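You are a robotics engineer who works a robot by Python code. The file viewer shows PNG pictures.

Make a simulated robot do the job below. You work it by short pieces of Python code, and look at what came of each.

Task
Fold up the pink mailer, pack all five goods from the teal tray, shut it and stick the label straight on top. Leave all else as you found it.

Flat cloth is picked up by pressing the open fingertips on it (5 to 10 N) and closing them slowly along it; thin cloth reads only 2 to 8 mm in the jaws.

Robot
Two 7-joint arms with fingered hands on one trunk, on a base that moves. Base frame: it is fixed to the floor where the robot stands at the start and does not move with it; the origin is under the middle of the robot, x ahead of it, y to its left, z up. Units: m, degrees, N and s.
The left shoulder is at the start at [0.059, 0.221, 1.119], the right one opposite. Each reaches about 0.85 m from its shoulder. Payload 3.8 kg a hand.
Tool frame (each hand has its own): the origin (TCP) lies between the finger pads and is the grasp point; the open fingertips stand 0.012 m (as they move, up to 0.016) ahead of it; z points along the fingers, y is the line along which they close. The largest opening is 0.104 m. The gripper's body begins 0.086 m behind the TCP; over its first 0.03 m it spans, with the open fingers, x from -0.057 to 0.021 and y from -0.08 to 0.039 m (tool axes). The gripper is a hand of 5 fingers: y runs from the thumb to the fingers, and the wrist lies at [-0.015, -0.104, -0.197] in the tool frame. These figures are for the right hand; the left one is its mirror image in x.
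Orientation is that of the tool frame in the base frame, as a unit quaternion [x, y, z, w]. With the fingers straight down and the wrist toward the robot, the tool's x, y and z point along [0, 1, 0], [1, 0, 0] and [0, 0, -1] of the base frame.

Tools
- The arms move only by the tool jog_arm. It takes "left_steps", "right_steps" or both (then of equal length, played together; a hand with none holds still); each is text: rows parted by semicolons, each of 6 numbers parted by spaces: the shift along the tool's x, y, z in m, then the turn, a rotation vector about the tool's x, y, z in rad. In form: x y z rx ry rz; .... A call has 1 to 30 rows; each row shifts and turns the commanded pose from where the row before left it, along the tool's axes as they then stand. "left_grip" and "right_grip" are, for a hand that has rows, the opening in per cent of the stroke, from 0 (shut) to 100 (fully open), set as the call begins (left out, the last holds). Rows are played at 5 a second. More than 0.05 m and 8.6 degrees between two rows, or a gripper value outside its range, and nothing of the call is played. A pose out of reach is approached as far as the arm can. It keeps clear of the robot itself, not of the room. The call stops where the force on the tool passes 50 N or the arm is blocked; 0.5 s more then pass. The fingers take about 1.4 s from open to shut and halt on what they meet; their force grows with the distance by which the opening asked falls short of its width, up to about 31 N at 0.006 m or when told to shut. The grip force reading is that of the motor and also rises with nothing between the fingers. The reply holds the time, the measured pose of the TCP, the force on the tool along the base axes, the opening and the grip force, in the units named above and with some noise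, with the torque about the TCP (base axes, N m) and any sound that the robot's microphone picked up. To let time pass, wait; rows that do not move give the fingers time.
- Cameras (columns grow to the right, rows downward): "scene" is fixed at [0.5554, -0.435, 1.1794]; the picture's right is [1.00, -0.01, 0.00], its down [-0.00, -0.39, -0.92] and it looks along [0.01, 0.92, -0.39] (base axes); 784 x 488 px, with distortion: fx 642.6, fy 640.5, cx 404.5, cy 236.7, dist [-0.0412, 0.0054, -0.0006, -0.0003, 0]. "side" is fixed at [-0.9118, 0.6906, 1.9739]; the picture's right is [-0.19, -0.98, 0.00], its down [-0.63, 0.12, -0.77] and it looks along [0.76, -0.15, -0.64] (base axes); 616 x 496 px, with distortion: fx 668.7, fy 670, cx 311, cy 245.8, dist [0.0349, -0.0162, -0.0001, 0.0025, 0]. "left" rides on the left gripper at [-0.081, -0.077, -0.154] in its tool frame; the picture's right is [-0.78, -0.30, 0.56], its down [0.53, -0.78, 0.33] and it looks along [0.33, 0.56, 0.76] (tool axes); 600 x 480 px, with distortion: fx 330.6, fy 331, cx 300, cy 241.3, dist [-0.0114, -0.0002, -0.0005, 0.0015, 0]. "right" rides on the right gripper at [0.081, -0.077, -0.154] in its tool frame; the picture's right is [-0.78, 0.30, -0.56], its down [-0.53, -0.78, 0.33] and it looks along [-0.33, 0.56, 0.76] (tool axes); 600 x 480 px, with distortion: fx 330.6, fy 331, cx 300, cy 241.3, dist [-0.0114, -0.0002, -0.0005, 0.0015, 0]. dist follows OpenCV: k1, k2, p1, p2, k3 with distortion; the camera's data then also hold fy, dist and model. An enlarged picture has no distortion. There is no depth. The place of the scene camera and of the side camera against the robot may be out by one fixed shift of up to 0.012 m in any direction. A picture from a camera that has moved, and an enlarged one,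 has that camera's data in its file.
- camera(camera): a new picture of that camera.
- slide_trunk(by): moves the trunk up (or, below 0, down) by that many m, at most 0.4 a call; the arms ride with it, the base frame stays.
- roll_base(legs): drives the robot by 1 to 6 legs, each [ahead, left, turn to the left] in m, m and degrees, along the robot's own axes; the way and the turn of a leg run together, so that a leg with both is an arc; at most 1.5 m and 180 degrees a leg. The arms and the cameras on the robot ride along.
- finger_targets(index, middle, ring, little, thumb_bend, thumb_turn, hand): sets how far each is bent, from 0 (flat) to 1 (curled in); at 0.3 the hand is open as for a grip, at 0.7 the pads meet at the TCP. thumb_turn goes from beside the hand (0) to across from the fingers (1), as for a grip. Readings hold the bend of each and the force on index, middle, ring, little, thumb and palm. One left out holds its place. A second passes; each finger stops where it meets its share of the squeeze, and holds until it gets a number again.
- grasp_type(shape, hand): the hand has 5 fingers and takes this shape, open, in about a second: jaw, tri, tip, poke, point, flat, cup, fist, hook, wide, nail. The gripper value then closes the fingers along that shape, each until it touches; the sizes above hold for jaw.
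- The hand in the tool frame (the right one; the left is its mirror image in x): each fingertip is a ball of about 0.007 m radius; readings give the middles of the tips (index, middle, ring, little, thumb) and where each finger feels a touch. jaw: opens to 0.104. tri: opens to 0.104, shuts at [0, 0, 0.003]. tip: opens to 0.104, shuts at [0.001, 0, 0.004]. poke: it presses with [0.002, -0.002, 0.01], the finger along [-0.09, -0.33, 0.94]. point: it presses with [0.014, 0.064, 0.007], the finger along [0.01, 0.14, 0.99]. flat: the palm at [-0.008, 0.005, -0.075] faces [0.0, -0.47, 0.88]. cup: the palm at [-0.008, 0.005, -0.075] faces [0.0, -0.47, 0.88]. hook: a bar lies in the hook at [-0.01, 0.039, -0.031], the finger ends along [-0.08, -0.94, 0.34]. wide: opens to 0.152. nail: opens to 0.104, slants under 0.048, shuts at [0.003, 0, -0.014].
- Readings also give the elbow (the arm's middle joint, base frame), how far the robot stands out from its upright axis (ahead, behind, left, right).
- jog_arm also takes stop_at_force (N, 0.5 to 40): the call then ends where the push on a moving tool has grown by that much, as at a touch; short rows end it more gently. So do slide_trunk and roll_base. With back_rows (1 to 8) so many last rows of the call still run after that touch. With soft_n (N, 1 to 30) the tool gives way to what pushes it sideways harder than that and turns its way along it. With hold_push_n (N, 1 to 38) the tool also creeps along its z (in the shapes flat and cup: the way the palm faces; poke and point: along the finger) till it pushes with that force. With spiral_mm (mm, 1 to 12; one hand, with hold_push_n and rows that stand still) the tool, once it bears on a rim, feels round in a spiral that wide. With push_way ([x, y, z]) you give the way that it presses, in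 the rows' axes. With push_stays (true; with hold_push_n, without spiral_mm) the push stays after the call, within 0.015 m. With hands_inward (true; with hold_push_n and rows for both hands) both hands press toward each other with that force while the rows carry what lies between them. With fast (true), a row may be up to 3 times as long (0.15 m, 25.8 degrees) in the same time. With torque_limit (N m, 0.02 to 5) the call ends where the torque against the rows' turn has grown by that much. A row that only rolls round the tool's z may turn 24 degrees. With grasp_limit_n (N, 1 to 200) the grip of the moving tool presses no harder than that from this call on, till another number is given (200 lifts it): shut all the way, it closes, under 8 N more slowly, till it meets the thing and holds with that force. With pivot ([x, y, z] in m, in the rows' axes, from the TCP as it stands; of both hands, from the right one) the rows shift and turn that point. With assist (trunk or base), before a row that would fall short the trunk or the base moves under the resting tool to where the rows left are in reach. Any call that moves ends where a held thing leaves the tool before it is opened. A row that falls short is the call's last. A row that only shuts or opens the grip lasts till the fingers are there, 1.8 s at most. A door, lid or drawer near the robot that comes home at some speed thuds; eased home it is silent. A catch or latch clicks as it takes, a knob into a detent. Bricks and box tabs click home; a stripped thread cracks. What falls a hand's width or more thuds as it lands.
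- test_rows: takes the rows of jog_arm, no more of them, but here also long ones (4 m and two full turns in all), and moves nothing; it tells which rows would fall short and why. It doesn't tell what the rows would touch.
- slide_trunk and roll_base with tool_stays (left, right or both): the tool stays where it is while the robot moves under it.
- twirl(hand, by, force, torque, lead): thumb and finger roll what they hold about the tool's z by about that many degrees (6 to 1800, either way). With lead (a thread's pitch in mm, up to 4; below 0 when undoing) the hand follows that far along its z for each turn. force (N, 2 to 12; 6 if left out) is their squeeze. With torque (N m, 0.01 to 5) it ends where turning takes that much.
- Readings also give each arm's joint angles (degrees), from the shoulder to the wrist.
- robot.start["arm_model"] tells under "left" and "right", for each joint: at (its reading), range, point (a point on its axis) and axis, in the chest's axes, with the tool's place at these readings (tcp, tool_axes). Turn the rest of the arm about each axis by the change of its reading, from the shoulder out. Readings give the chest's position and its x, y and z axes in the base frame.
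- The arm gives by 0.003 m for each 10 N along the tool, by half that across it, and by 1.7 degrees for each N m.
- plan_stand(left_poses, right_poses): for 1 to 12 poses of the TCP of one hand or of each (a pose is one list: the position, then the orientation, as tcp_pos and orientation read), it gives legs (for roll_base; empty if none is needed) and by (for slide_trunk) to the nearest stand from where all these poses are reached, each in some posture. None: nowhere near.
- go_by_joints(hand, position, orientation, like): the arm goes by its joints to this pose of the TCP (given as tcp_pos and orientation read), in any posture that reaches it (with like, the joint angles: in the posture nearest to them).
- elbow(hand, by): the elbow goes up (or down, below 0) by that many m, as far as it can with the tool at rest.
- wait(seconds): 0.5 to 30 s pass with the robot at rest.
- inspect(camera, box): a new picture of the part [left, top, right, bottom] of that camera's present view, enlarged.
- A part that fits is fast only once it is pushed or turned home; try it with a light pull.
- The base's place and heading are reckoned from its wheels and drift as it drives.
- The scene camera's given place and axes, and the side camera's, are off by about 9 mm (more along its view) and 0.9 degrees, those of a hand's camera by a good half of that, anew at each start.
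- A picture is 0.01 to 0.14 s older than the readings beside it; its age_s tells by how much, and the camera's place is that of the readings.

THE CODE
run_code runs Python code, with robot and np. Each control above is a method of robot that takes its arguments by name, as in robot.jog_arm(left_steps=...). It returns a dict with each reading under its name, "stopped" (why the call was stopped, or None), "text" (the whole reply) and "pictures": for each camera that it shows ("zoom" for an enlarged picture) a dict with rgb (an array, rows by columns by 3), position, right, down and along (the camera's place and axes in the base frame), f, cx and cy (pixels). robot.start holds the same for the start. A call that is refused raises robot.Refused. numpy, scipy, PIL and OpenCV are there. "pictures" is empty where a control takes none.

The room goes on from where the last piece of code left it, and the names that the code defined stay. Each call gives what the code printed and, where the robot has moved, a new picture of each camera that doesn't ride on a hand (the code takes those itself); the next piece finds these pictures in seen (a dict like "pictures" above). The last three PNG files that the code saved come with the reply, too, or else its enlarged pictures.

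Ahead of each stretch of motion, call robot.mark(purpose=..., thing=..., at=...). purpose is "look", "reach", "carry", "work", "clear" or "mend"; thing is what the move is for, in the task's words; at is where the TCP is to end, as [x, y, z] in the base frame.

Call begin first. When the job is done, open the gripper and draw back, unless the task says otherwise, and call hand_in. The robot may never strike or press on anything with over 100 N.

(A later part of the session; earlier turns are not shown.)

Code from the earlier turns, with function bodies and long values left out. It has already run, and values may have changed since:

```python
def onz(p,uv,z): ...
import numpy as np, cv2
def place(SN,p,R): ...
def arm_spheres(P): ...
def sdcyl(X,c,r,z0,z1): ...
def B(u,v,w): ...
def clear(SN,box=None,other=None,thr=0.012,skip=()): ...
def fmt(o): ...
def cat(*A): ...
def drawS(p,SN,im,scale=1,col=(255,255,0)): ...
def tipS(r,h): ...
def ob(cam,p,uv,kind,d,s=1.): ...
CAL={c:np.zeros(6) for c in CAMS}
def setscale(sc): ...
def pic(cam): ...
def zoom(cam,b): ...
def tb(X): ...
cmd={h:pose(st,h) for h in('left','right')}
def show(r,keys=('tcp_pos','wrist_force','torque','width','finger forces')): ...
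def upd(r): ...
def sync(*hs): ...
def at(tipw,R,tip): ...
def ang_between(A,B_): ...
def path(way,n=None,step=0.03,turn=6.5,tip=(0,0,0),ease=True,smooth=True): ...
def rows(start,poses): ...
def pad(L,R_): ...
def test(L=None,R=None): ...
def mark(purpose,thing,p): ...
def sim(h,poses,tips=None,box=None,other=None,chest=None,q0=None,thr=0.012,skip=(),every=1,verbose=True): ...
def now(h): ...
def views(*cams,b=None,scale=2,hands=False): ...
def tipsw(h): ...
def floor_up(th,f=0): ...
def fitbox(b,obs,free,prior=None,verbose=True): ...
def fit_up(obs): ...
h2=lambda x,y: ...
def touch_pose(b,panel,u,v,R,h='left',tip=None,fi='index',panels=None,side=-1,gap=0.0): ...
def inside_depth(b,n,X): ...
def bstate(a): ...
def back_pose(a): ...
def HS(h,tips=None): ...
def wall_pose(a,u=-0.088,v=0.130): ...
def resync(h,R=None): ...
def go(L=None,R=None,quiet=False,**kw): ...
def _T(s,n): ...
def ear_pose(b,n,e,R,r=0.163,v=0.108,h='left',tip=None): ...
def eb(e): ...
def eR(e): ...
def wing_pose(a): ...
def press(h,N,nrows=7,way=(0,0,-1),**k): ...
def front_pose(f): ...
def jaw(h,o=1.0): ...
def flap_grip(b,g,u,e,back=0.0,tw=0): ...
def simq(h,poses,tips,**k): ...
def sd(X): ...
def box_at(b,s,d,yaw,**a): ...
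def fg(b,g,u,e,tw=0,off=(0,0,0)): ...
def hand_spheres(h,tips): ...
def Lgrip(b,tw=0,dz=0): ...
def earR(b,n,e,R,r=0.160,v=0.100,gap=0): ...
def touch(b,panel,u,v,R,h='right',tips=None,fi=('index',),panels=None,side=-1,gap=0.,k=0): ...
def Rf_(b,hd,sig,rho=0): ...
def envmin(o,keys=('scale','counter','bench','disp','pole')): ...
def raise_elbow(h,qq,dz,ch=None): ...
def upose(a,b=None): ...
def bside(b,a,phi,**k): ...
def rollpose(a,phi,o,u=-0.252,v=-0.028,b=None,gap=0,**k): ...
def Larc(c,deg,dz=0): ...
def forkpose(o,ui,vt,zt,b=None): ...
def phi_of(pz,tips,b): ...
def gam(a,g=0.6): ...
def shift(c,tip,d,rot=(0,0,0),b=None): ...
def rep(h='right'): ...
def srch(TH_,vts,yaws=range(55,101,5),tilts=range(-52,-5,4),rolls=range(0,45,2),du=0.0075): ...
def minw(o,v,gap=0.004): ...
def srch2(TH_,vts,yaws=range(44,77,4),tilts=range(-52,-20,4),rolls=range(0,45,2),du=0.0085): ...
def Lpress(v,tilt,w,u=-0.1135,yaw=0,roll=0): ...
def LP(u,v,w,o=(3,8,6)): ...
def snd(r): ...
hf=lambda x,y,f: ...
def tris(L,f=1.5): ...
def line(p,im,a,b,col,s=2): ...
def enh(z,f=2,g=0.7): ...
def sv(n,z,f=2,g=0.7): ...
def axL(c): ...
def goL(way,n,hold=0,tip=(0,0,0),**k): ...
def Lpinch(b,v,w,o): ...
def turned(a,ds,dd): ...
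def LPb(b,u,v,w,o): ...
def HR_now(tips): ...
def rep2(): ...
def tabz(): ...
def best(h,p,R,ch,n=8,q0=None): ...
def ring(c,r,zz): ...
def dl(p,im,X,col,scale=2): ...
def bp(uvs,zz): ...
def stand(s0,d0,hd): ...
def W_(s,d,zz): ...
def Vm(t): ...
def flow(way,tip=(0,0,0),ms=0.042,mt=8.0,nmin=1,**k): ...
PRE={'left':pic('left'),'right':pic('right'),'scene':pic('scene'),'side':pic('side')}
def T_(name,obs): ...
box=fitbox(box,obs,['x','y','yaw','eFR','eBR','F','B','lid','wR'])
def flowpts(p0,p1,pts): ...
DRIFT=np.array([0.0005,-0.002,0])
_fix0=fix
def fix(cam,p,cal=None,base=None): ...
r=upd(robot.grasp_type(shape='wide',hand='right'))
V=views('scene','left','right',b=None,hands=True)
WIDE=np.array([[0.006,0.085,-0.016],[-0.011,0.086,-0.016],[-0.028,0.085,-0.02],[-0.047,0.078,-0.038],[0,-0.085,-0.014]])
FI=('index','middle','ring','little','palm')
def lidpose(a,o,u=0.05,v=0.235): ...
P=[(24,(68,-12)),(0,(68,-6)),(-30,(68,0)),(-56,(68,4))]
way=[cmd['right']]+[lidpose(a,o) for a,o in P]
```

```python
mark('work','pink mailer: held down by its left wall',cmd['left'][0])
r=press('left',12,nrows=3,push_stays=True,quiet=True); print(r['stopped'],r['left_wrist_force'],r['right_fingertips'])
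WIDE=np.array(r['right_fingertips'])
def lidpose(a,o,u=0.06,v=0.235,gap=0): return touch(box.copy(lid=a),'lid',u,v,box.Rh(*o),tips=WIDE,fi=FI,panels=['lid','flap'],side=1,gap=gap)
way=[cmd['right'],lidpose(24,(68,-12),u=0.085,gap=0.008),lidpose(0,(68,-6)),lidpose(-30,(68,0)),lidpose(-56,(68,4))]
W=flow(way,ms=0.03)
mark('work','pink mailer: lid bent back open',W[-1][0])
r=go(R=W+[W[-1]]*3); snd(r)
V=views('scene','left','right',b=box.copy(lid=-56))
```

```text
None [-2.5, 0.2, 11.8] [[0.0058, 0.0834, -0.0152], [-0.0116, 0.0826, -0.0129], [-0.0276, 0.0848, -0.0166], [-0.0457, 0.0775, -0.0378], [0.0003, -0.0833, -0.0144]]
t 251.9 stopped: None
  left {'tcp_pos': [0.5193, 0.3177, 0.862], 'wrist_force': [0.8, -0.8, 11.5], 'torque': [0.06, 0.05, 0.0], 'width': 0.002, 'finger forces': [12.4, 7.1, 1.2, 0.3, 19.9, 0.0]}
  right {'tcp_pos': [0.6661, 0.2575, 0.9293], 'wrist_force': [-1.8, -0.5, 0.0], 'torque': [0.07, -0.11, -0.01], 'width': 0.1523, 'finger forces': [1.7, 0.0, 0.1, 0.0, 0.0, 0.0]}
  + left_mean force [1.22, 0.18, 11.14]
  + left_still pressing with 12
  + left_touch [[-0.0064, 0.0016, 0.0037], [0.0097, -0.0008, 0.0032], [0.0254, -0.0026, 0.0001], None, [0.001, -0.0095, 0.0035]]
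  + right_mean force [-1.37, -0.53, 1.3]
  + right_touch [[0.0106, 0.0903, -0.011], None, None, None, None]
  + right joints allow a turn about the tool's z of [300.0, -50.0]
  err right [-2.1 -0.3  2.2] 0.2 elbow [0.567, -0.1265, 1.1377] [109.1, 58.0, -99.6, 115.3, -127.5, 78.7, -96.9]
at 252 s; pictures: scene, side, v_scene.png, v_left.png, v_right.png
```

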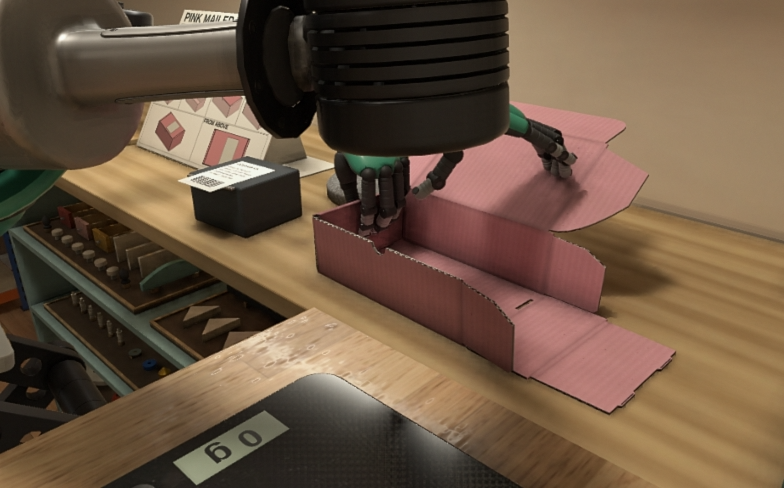

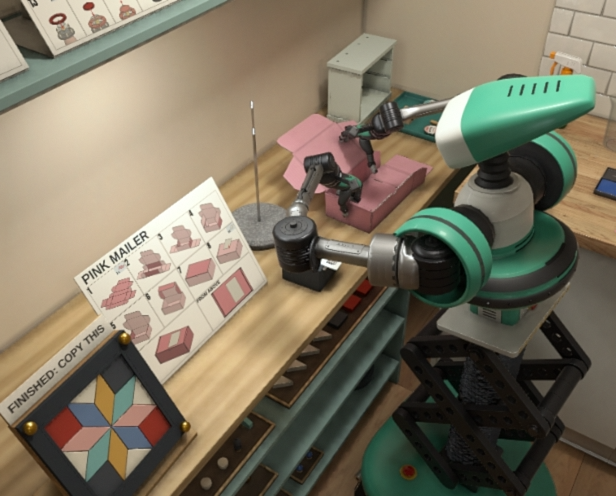

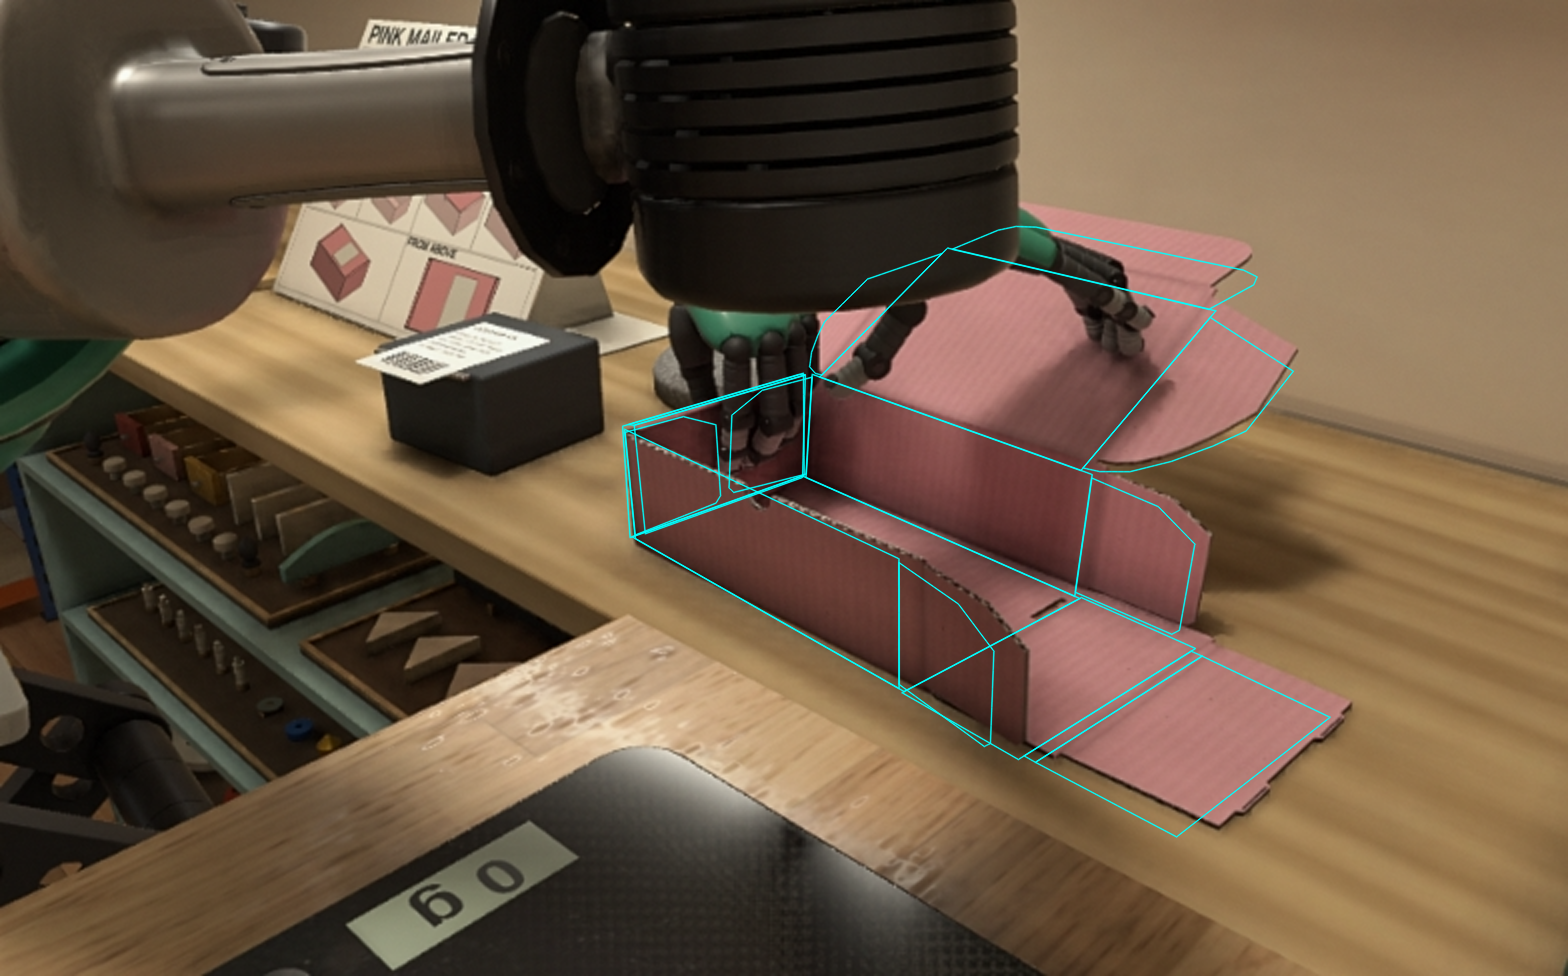

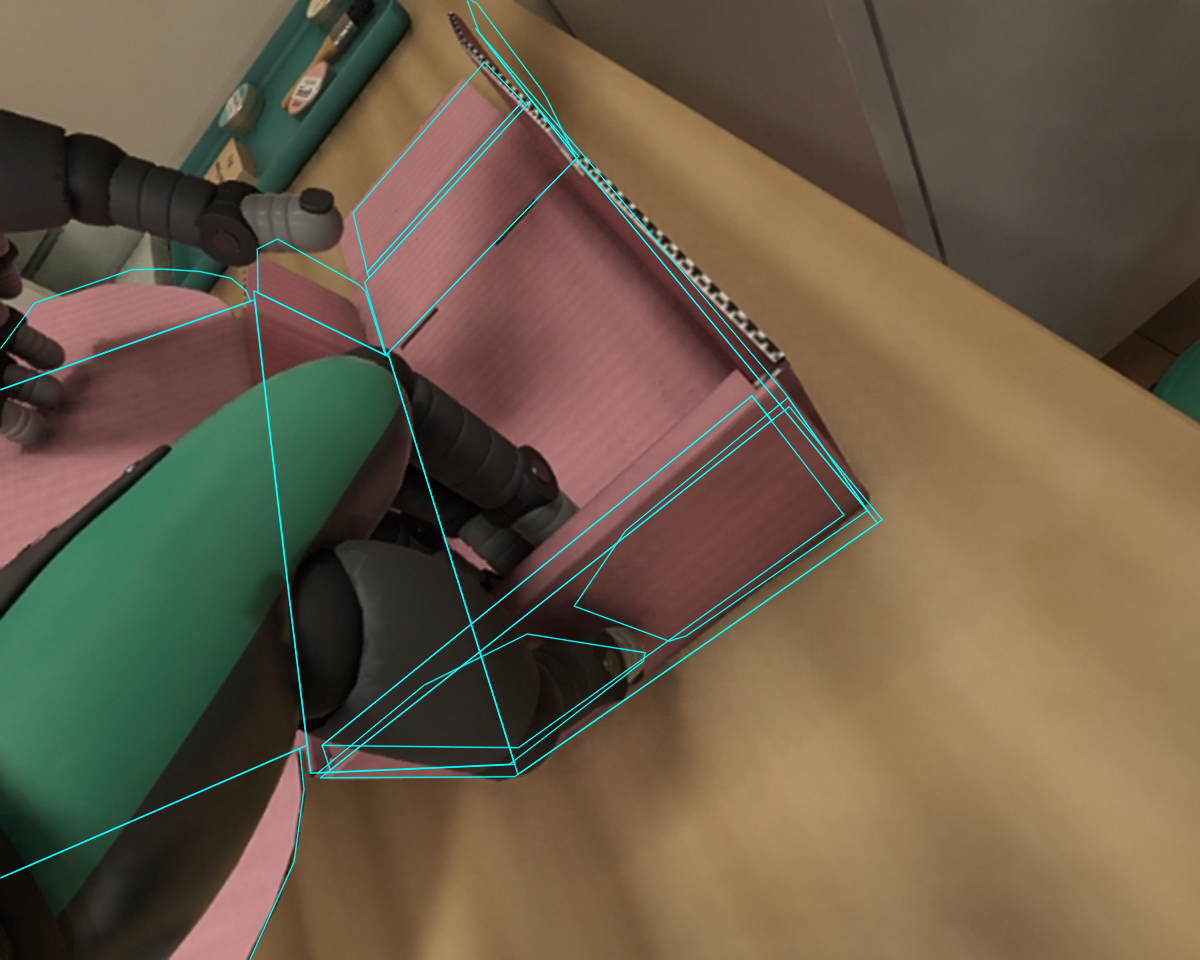

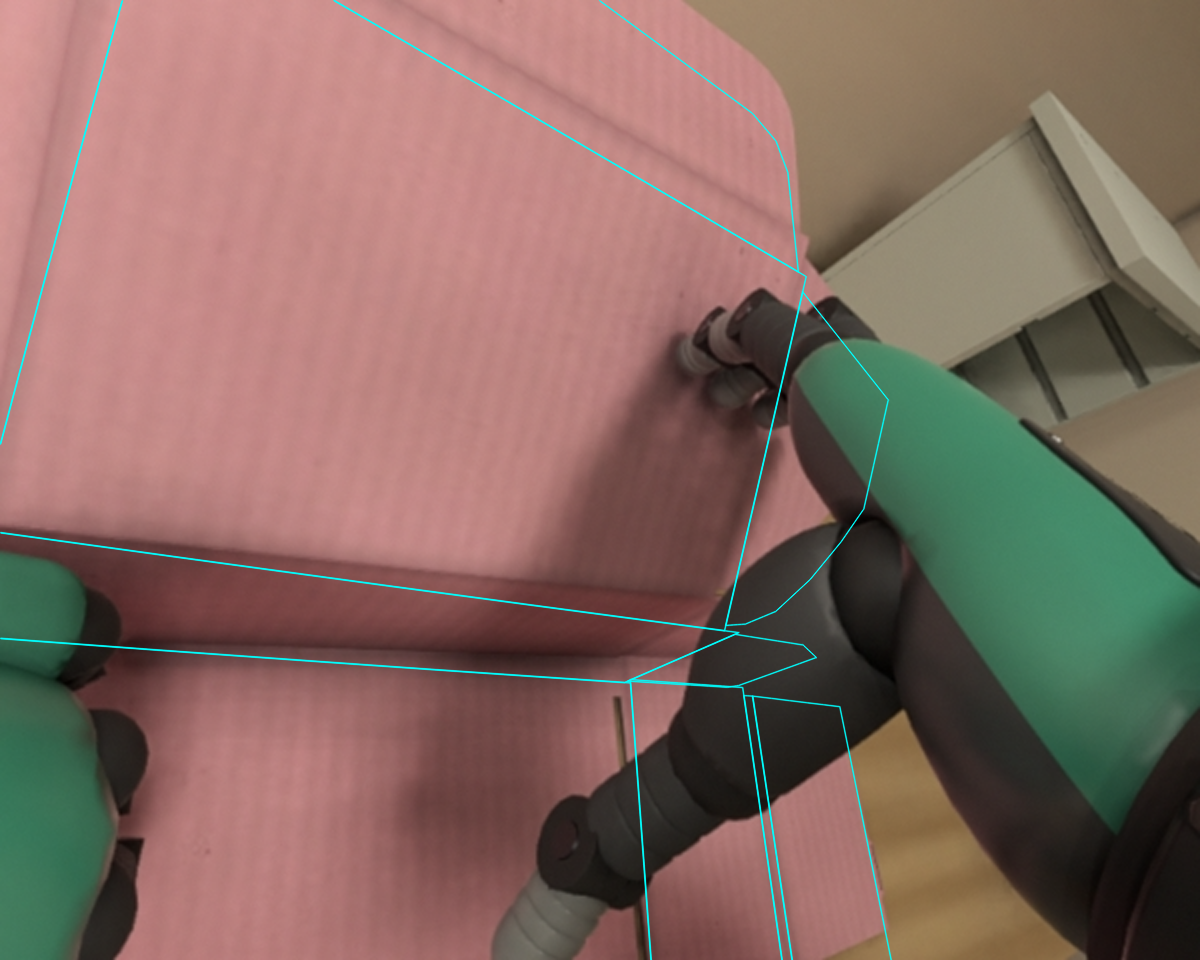

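```python
def pivot_yaw(b,dy,u=-0.115,v=0.008):
    c=b.copy(); P0=b.P(u,v,0); c.yaw+=dy; c.c=c.c+(P0-c.P(u,v,0)); return c
box=pivot_yaw(box,2.0); box.a['lid']=-8
way=[cmd['right'],(box.P(0.06,0.02,0.125),box.Rh(74,4)),(box.P(0.125,-0.02,0.112),box.Rh(84,6)),(box.P(0.172,-0.018,0.082),box.Rh(88,7))]
W=flow(way,ms=0.035)
_=simq('right',W,WIDE,box=box,other=now('left'),thr=0.008)
mark('reach','pink mailer: right ears',W[-1][0])
r=go(R=W); snd(r)
V=views('scene','left','right',b=box)
```

```text
0  middle/lid:-10 index/lid:-9 ring/lid:-8 little/wR:-8 little/lid:-6 ring/wR:7 
   1  middle/lid:-8 index/lid:-8 ring/lid:-8 ring/wR:-2 little/wR:1 little/lid:6 
   2  index/lid:-7 middle/lid:-5 ring/wR:-2 ring/lid:1 middle/wR:2 
   3  index/lid:7 
   7   ('q', [109.0, 97.0, -103.0, 126.0, -118.0, 49.0, -143.0], 'elb', [0.3, -0.45, 0.28])
t 254.0 stopped: None
  left {'tcp_pos': [0.5193, 0.3178, 0.8619], 'wrist_force': [0.0, -0.3, 10.9], 'torque': [0.04, 0.01, 0.03], 'width': 0.002, 'finger forces': [12.4, 7.2, 1.1, 0.0, 19.9, 0.0]}
  right {'tcp_pos': [0.6947, 0.0983, 0.9085], 'wrist_force': [0.3, 0.2, -0.6], 'torque': [0.02, 0.02, 0.01], 'width': 0.1519, 'finger forces': [0.0, 0.0, 0.0, 0.0, 0.0, 0.0]}
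  + left_still pressing with 12
  + left_touch [[-0.0058, 0.0023, 0.004], [0.0097, 0.0002, 0.0032], [0.0276, -0.0022, -0.0008], None, [0.0007, -0.0088, 0.0033]]
  + right joints allow a turn about the tool's z of [330.0, -10.0]
  err right [-2.2 -1.4  2.2] 0.3 elbow [0.4623, -0.2893, 1.1112] [105.3, 97.6, -99.2, 126.3, -117.7, 49.1, -142.6]
at 254 s; pictures: scene, side, v_scene.png, v_left.png, v_right.png
```

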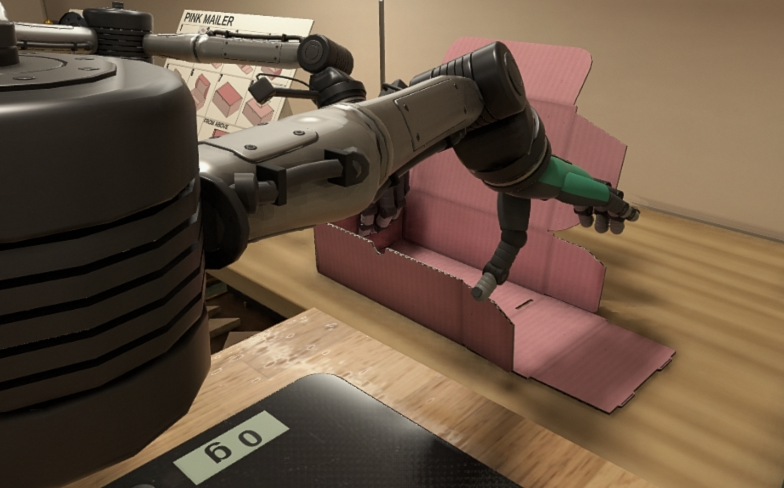

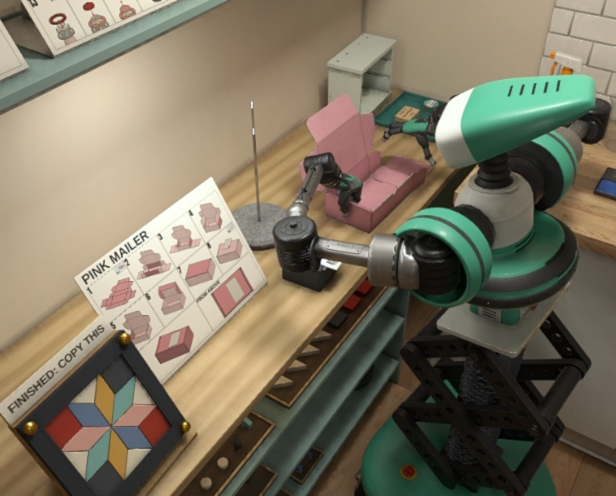

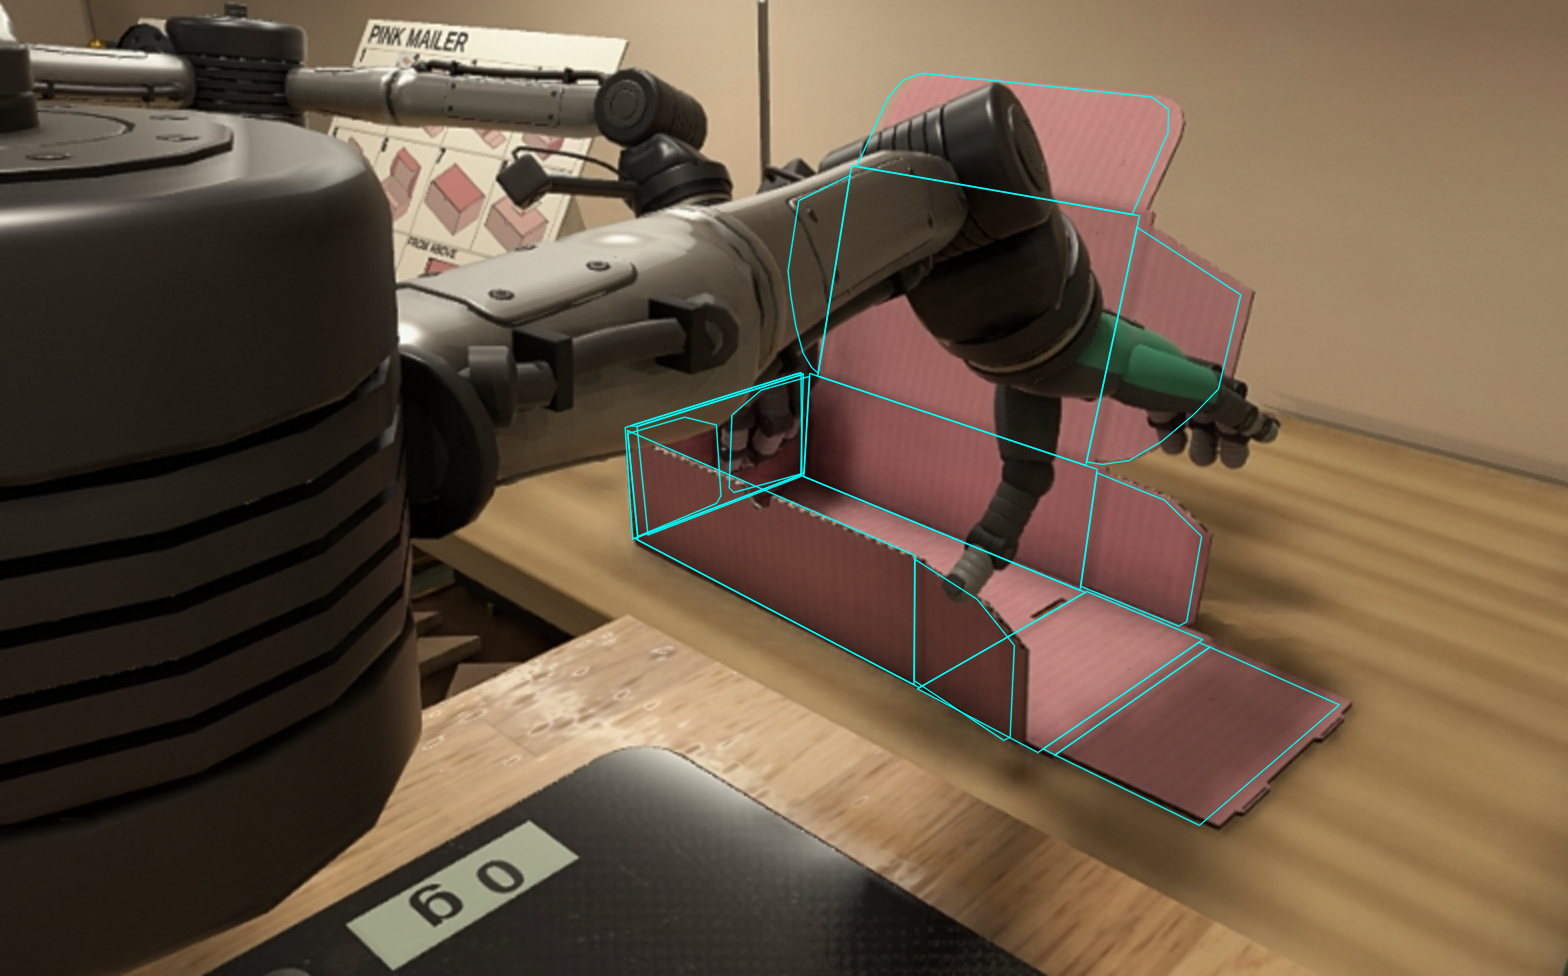

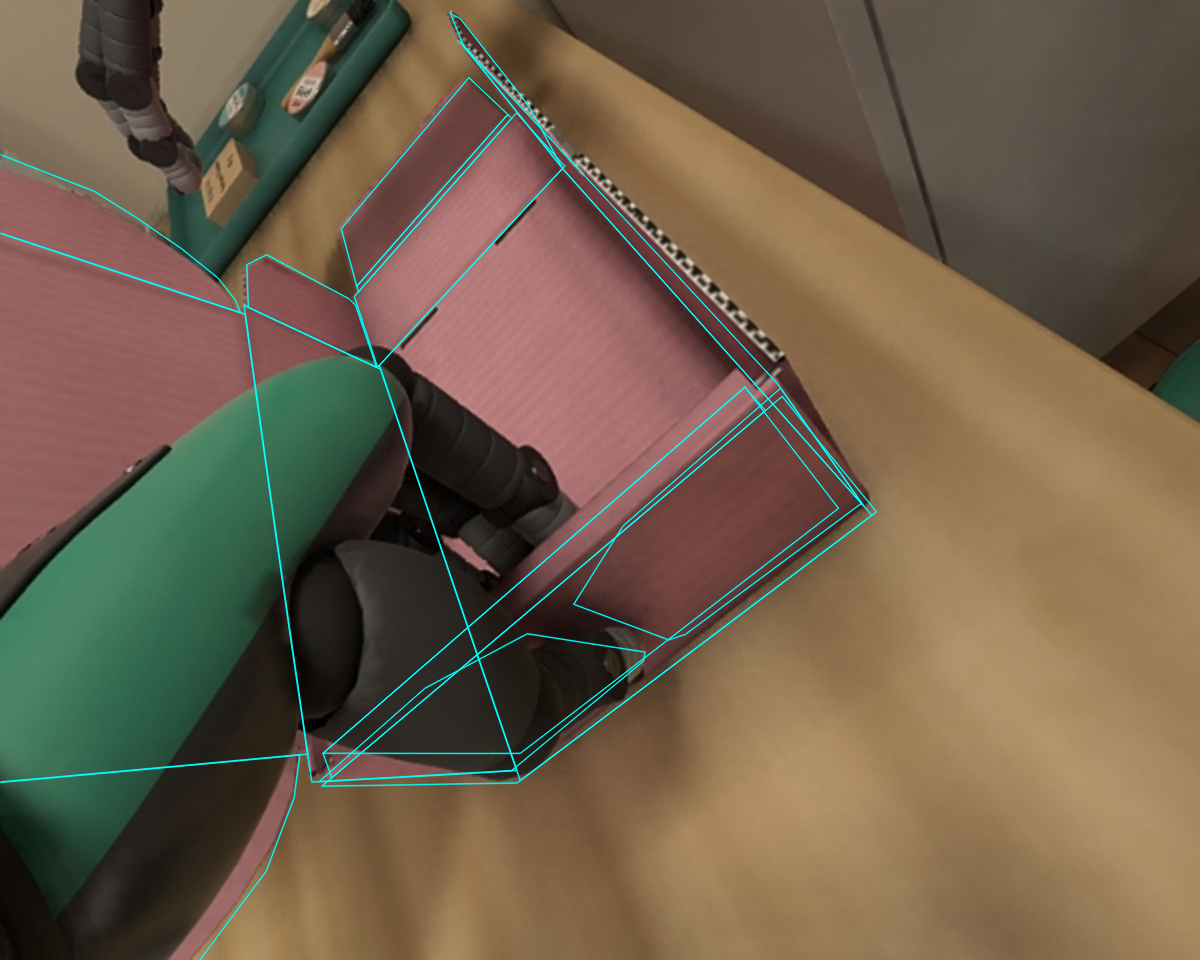

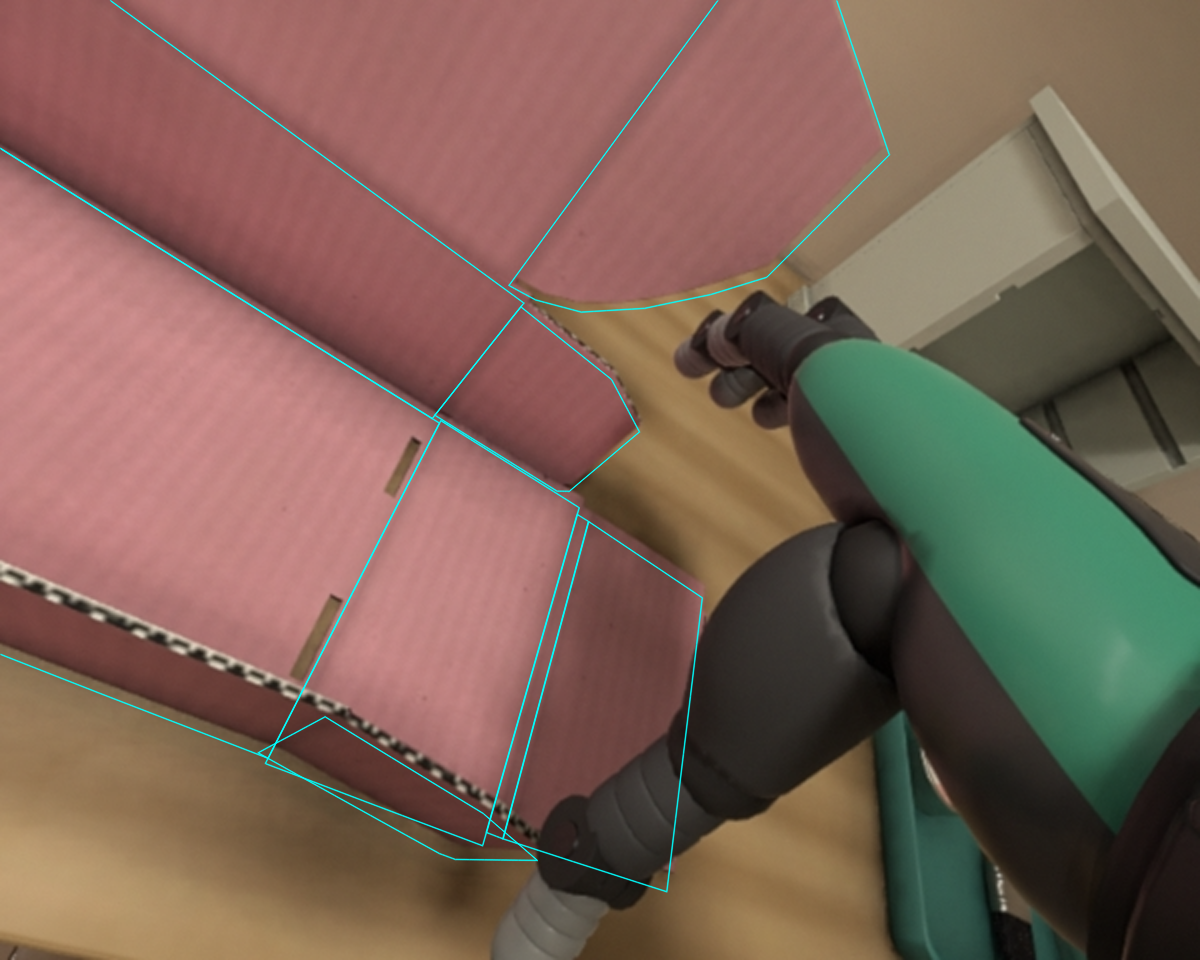

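```python
ps,pr,pl=V['scene'],V['right'],V['left']
obs=[(ps,h2(1351,704),'iR',(267.5,64)),(ps,h2(1219,824),'iR',(267.5,-64)),(ps,h2(1215,638),'oR',(189.1,71)),(ps,h2(1028,649),'eFR',(179,-125)),(ps,h2(1208,535),'eBR',(179,125)),(ps,h2(1049,607),'floor',(110,37.5)),(ps,h2(1251,291),'wR',(170,249)),(ps,h2(636,541),'floor',(-116,-71),-3),
 (pr,h2(403,467),'floor',(110,37.5)),(pr,h2(316,640),'floor',(110,-37.5)),(pr,h2(583,497),'oR',(189.1,71)),(pr,h2(636,420),'eBR',(179,125)),(pr,h2(526,298),'B',(112.5,142)),(pr,h2(345,707),'F',(112.5,-142)),(pr,h2(887,150),'wR',(170,249)),
 (pl,h2(419,328),'floor',(110,37.5)),(pl,h2(516,221),'floor',(110,-37.5)),(pl,h2(783,357),'F',(-112.5,-142),-3)]
box=fitbox(box,obs,['x','y','yaw','eFR','eBR','F','B','lid'])
def wide(o):  # o: share of the wide stroke
    gap=0.152*o
    if gap<=0.104: return jaw('right',gap/0.104)
    f=(gap-0.104)/0.048; return jaw('right',1.0)*(1-f)+WIDE*f
def push_angle(b,n,c,tips,lo=-20,hi=150,h='right',fi=None):
    S,N=place(hand_spheres(h,tips),*c)
    if fi: S=S[np.isin(N,fi)]
    for e in np.arange(hi,lo,-1.):
        if (b.copy(**{n:e}).dist(n,S[:,:3])-S[:,3]+0.001).min()<0: return e+1
    return None
E=[((0.168,-0.016,0.048),(90,9),1),((0.167,0.011,0.046),(90,9),1),((0.166,0.011,0.036),(88,0),1),((0.163,0.003,0.040),(88,0),0.8),((0.156,0.002,0.046),(86,0),0.55),((0.143,0.002,0.052),(85,0),0.3),((0.122,0.002,0.054),(85,0),0.3),((0.10,0.002,0.054),(85,0),0.3),((0.09,0.002,0.054),(85,0),0.3)]
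for p,o,g in E:
    c=(box.P(*p),box.Rh(*o)); T=wide(g); X=box.inv(c[0]+T@c[1].T)
    print(p,g,'F',push_angle(box,'eFR',c,T,fi=['thumb']),'B',push_angle(box,'eBR',c,T,fi=['index','middle','ring','little']),'idx',X[0].round(3),'th',X[4].round(3),fmt(clear(place(hand_spheres('right',T),*c),box,None,0.006,skip=('eFR','eBR'))))
```

```text
fit [0.5958 0.2366 0.8243] -45.96 [0. 0. 0.] {'B': 84.9, 'lid': -9.3, 'wL': -17.4, 'eBL': 90.0, 'F': 87.4, 'eFL': 90.0, 'eFR': -7.8, 'wR': -0.7, 'oL': 90.0, 'sL': 78.0, 'iL': 102.0, 'eBR': -1.2, 'oR': -0.3, 'flap': -22.0} res mm [-1.7 -1.8 -1.8 -0.7 -3.  -0.6 -0.7 -1.4  0.9 -0.8 -0.4  0.1 -0.7  1.2 -0.2  2.7  0.6  0.5  0.4  1.1  0.3  1.9  3.3  1.4  1.4  0.4  1.5  0.8 -0.1 -0.8 -2.2  2.1 -1.5  1.9 -0.2 -0.4]
(0.168, -0.016, 0.048) 1 F -17.0 B None idx [0.162 0.064 0.076] th [ 0.168 -0.101  0.049] 
(0.167, 0.011, 0.046) 1 F 12.0 B None idx [0.161 0.091 0.074] th [ 0.167 -0.074  0.047] index/wR:5
(0.166, 0.011, 0.036) 1 F 18.0 B -1.0 idx [0.163 0.095 0.051] th [ 0.163 -0.072  0.05 ] 
(0.163, 0.003, 0.04) 0.8 F 27.0 B 30.0 idx [0.159 0.071 0.044] th [ 0.16  -0.065  0.044] 
(0.156, 0.002, 0.046) 0.55 F 50.0 B 51.0 idx [0.153 0.051 0.04 ] th [ 0.153 -0.048  0.041] 
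(0.143, 0.002, 0.052) 0.3 F 73.0 B 73.0 idx [0.14  0.032 0.044] th [ 0.14  -0.029  0.045] 
(0.122, 0.002, 0.054) 0.3 F 105.0 B 101.0 idx [0.119 0.032 0.046] th [ 0.119 -0.029  0.047] 
(0.1, 0.002, 0.054) 0.3 F 135.0 B 129.0 idx [0.097 0.032 0.046] th [ 0.097 -0.029  0.047] 
(0.09, 0.002, 0.054) 0.3 F 144.0 B 138.0 idx [0.087 0.032 0.046] th [ 0.087 -0.029  0.047]
at 254 s; pictures: none, as the robot has not moved
```

```python
EP=[(box.P(*p),box.Rh(*o)) for p,o,g in E]
W=flow([cmd['right'],EP[0],EP[1],EP[2]],ms=0.016)
r=go(R=W,quiet=True); print(r['stopped'],r['right_finger forces'],box.inv(tipsw('right')).round(3))
V=views('scene','right',b=None)
```

```text
None [0.3, 0.0, 0.1, 0.0, 1.9, 0.1] [[ 0.162  0.091  0.052]
 [ 0.18   0.091  0.051]
 [ 0.194  0.093  0.055]
 [ 0.214  0.084  0.076]
 [ 0.162 -0.075  0.052]]
at 257 s; pictures: scene, side, v_scene.png, v_right.png
```

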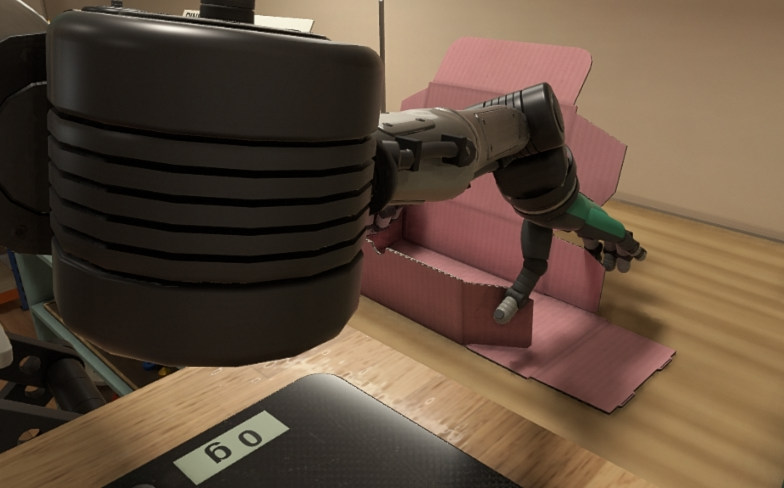

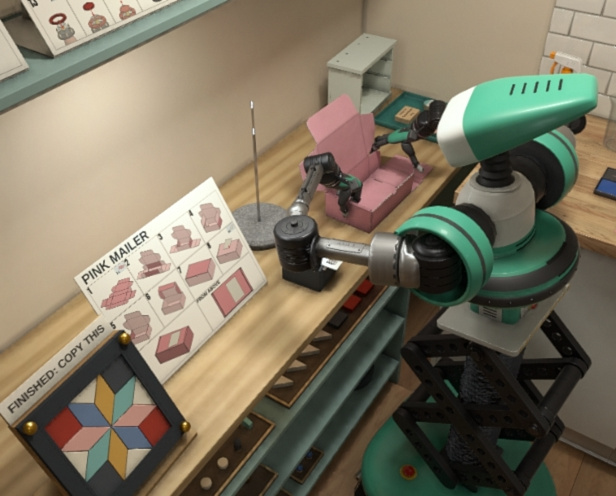

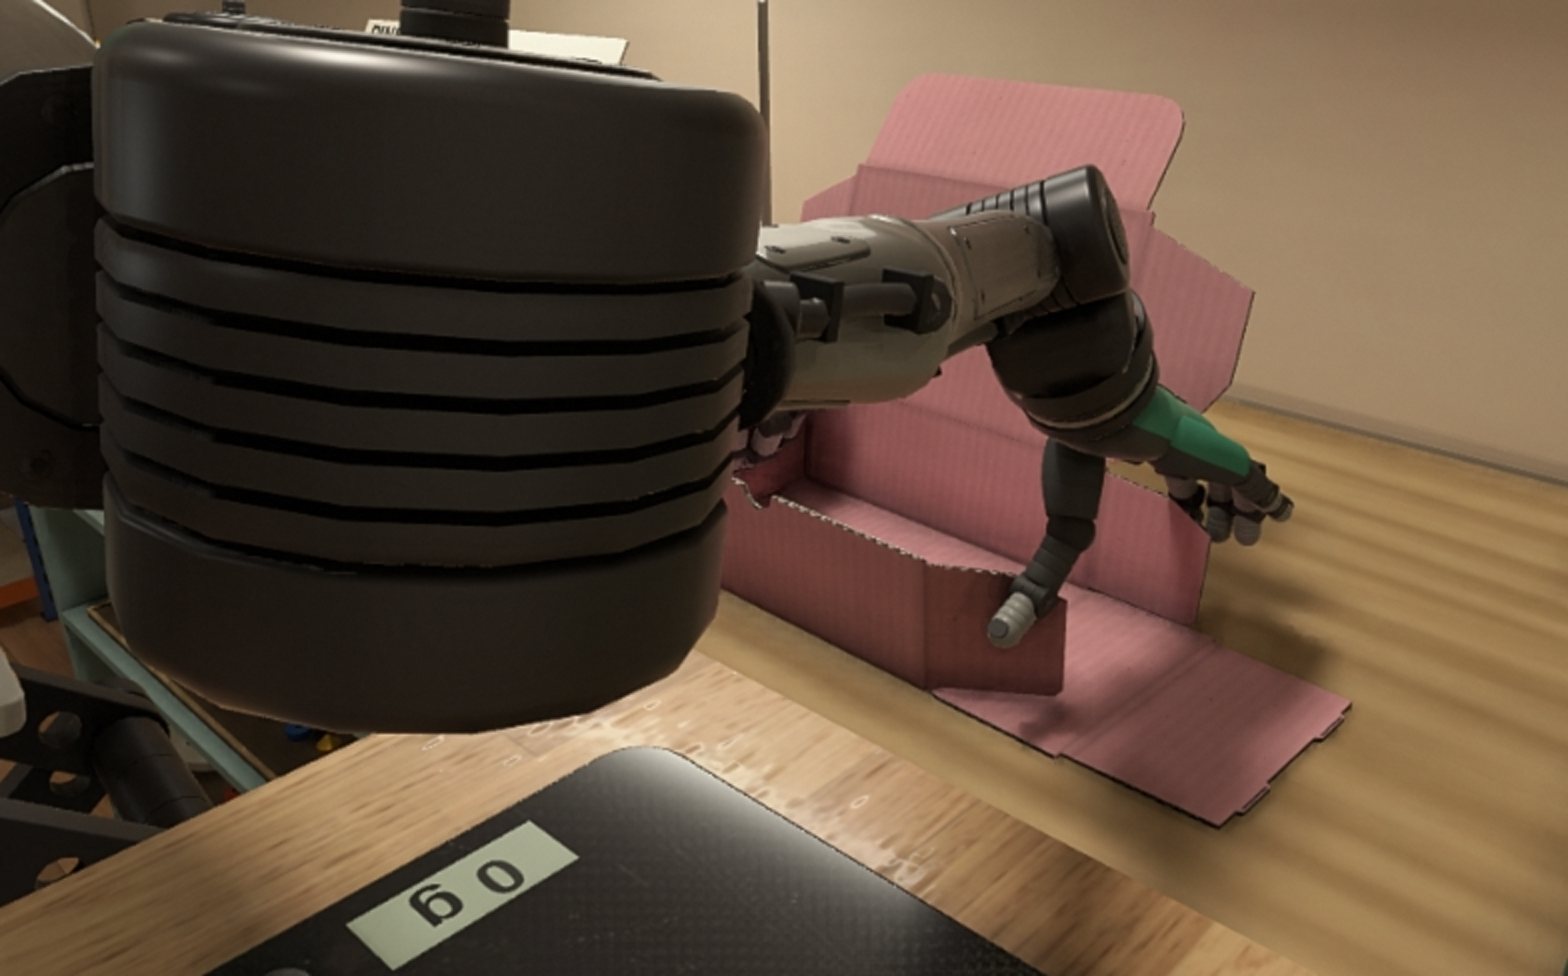

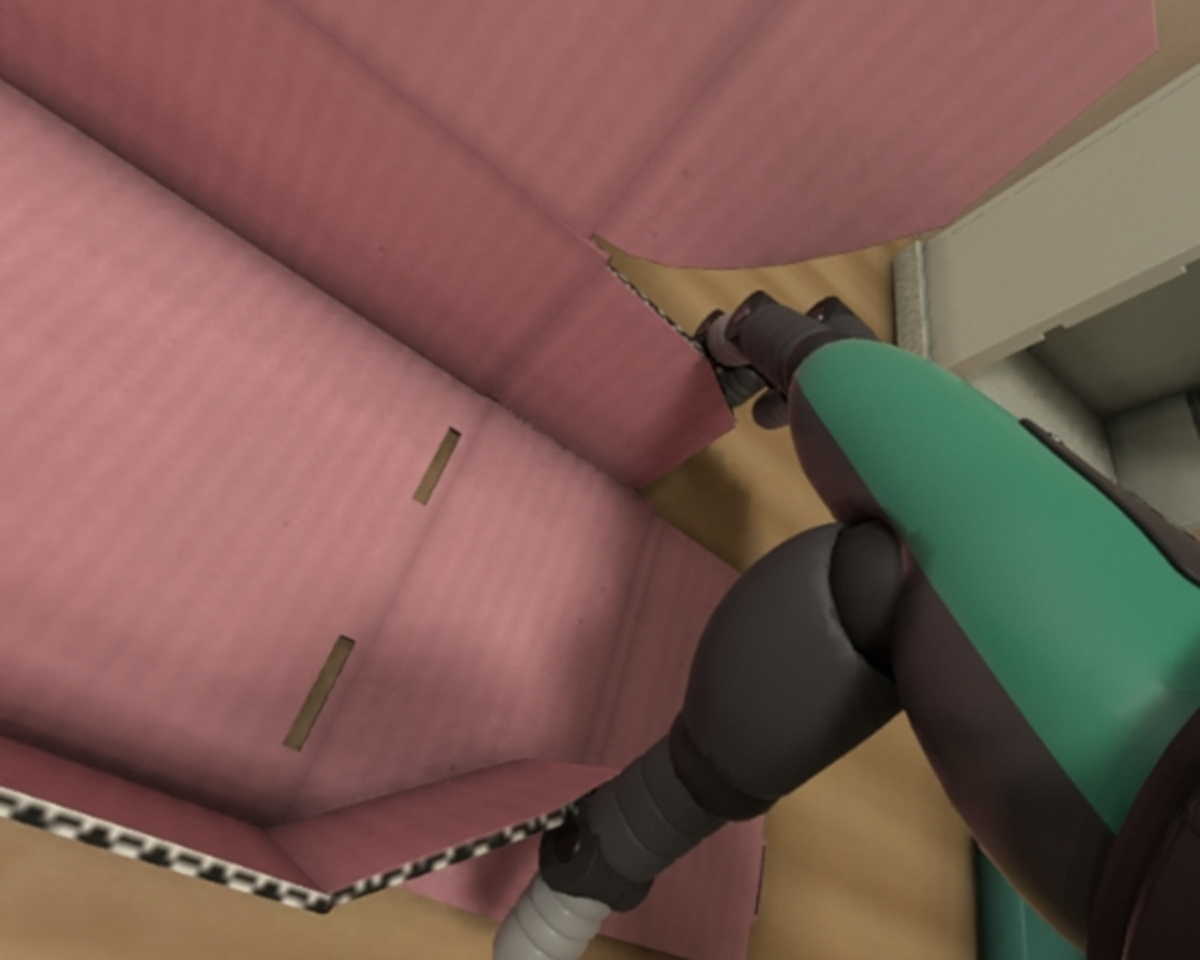

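```python
mark('work','pink mailer: right ears folded in',EP[7][0])
W=[EP[2],at(box.P(0.165,0.006,0.038),box.Rh(88,0),(0,0,0)),EP[3],EP[4],(box.P(0.150,0.002,0.049),box.Rh(85,0)),EP[5],EP[5]]
r=go(R=W,right_grip=30,grasp_limit_n=15,quiet=True); print(r['stopped'],r['right_finger forces'],r['right_width'],r['right_fingertips'],box.inv(tipsw('right')).round(3))
V=views('scene','right',b=None)
```

```text
None [3.4, 0.1, 0.0, 0.0, 2.1, 0.0] 0.1103 [[0.005, 0.0616, -0.0009], [-0.0114, 0.0489, 0.0042], [-0.0269, 0.0578, -0.0006], [-0.0428, 0.0565, -0.0197], [-0.0017, -0.0572, -0.0001]] [[ 0.144  0.063  0.056]
 [ 0.16   0.049  0.051]
 [ 0.176  0.056  0.056]
 [ 0.192  0.054  0.075]
 [ 0.141 -0.056  0.054]]
at 259 s; pictures: scene, side, v_scene.png, v_right.png
```

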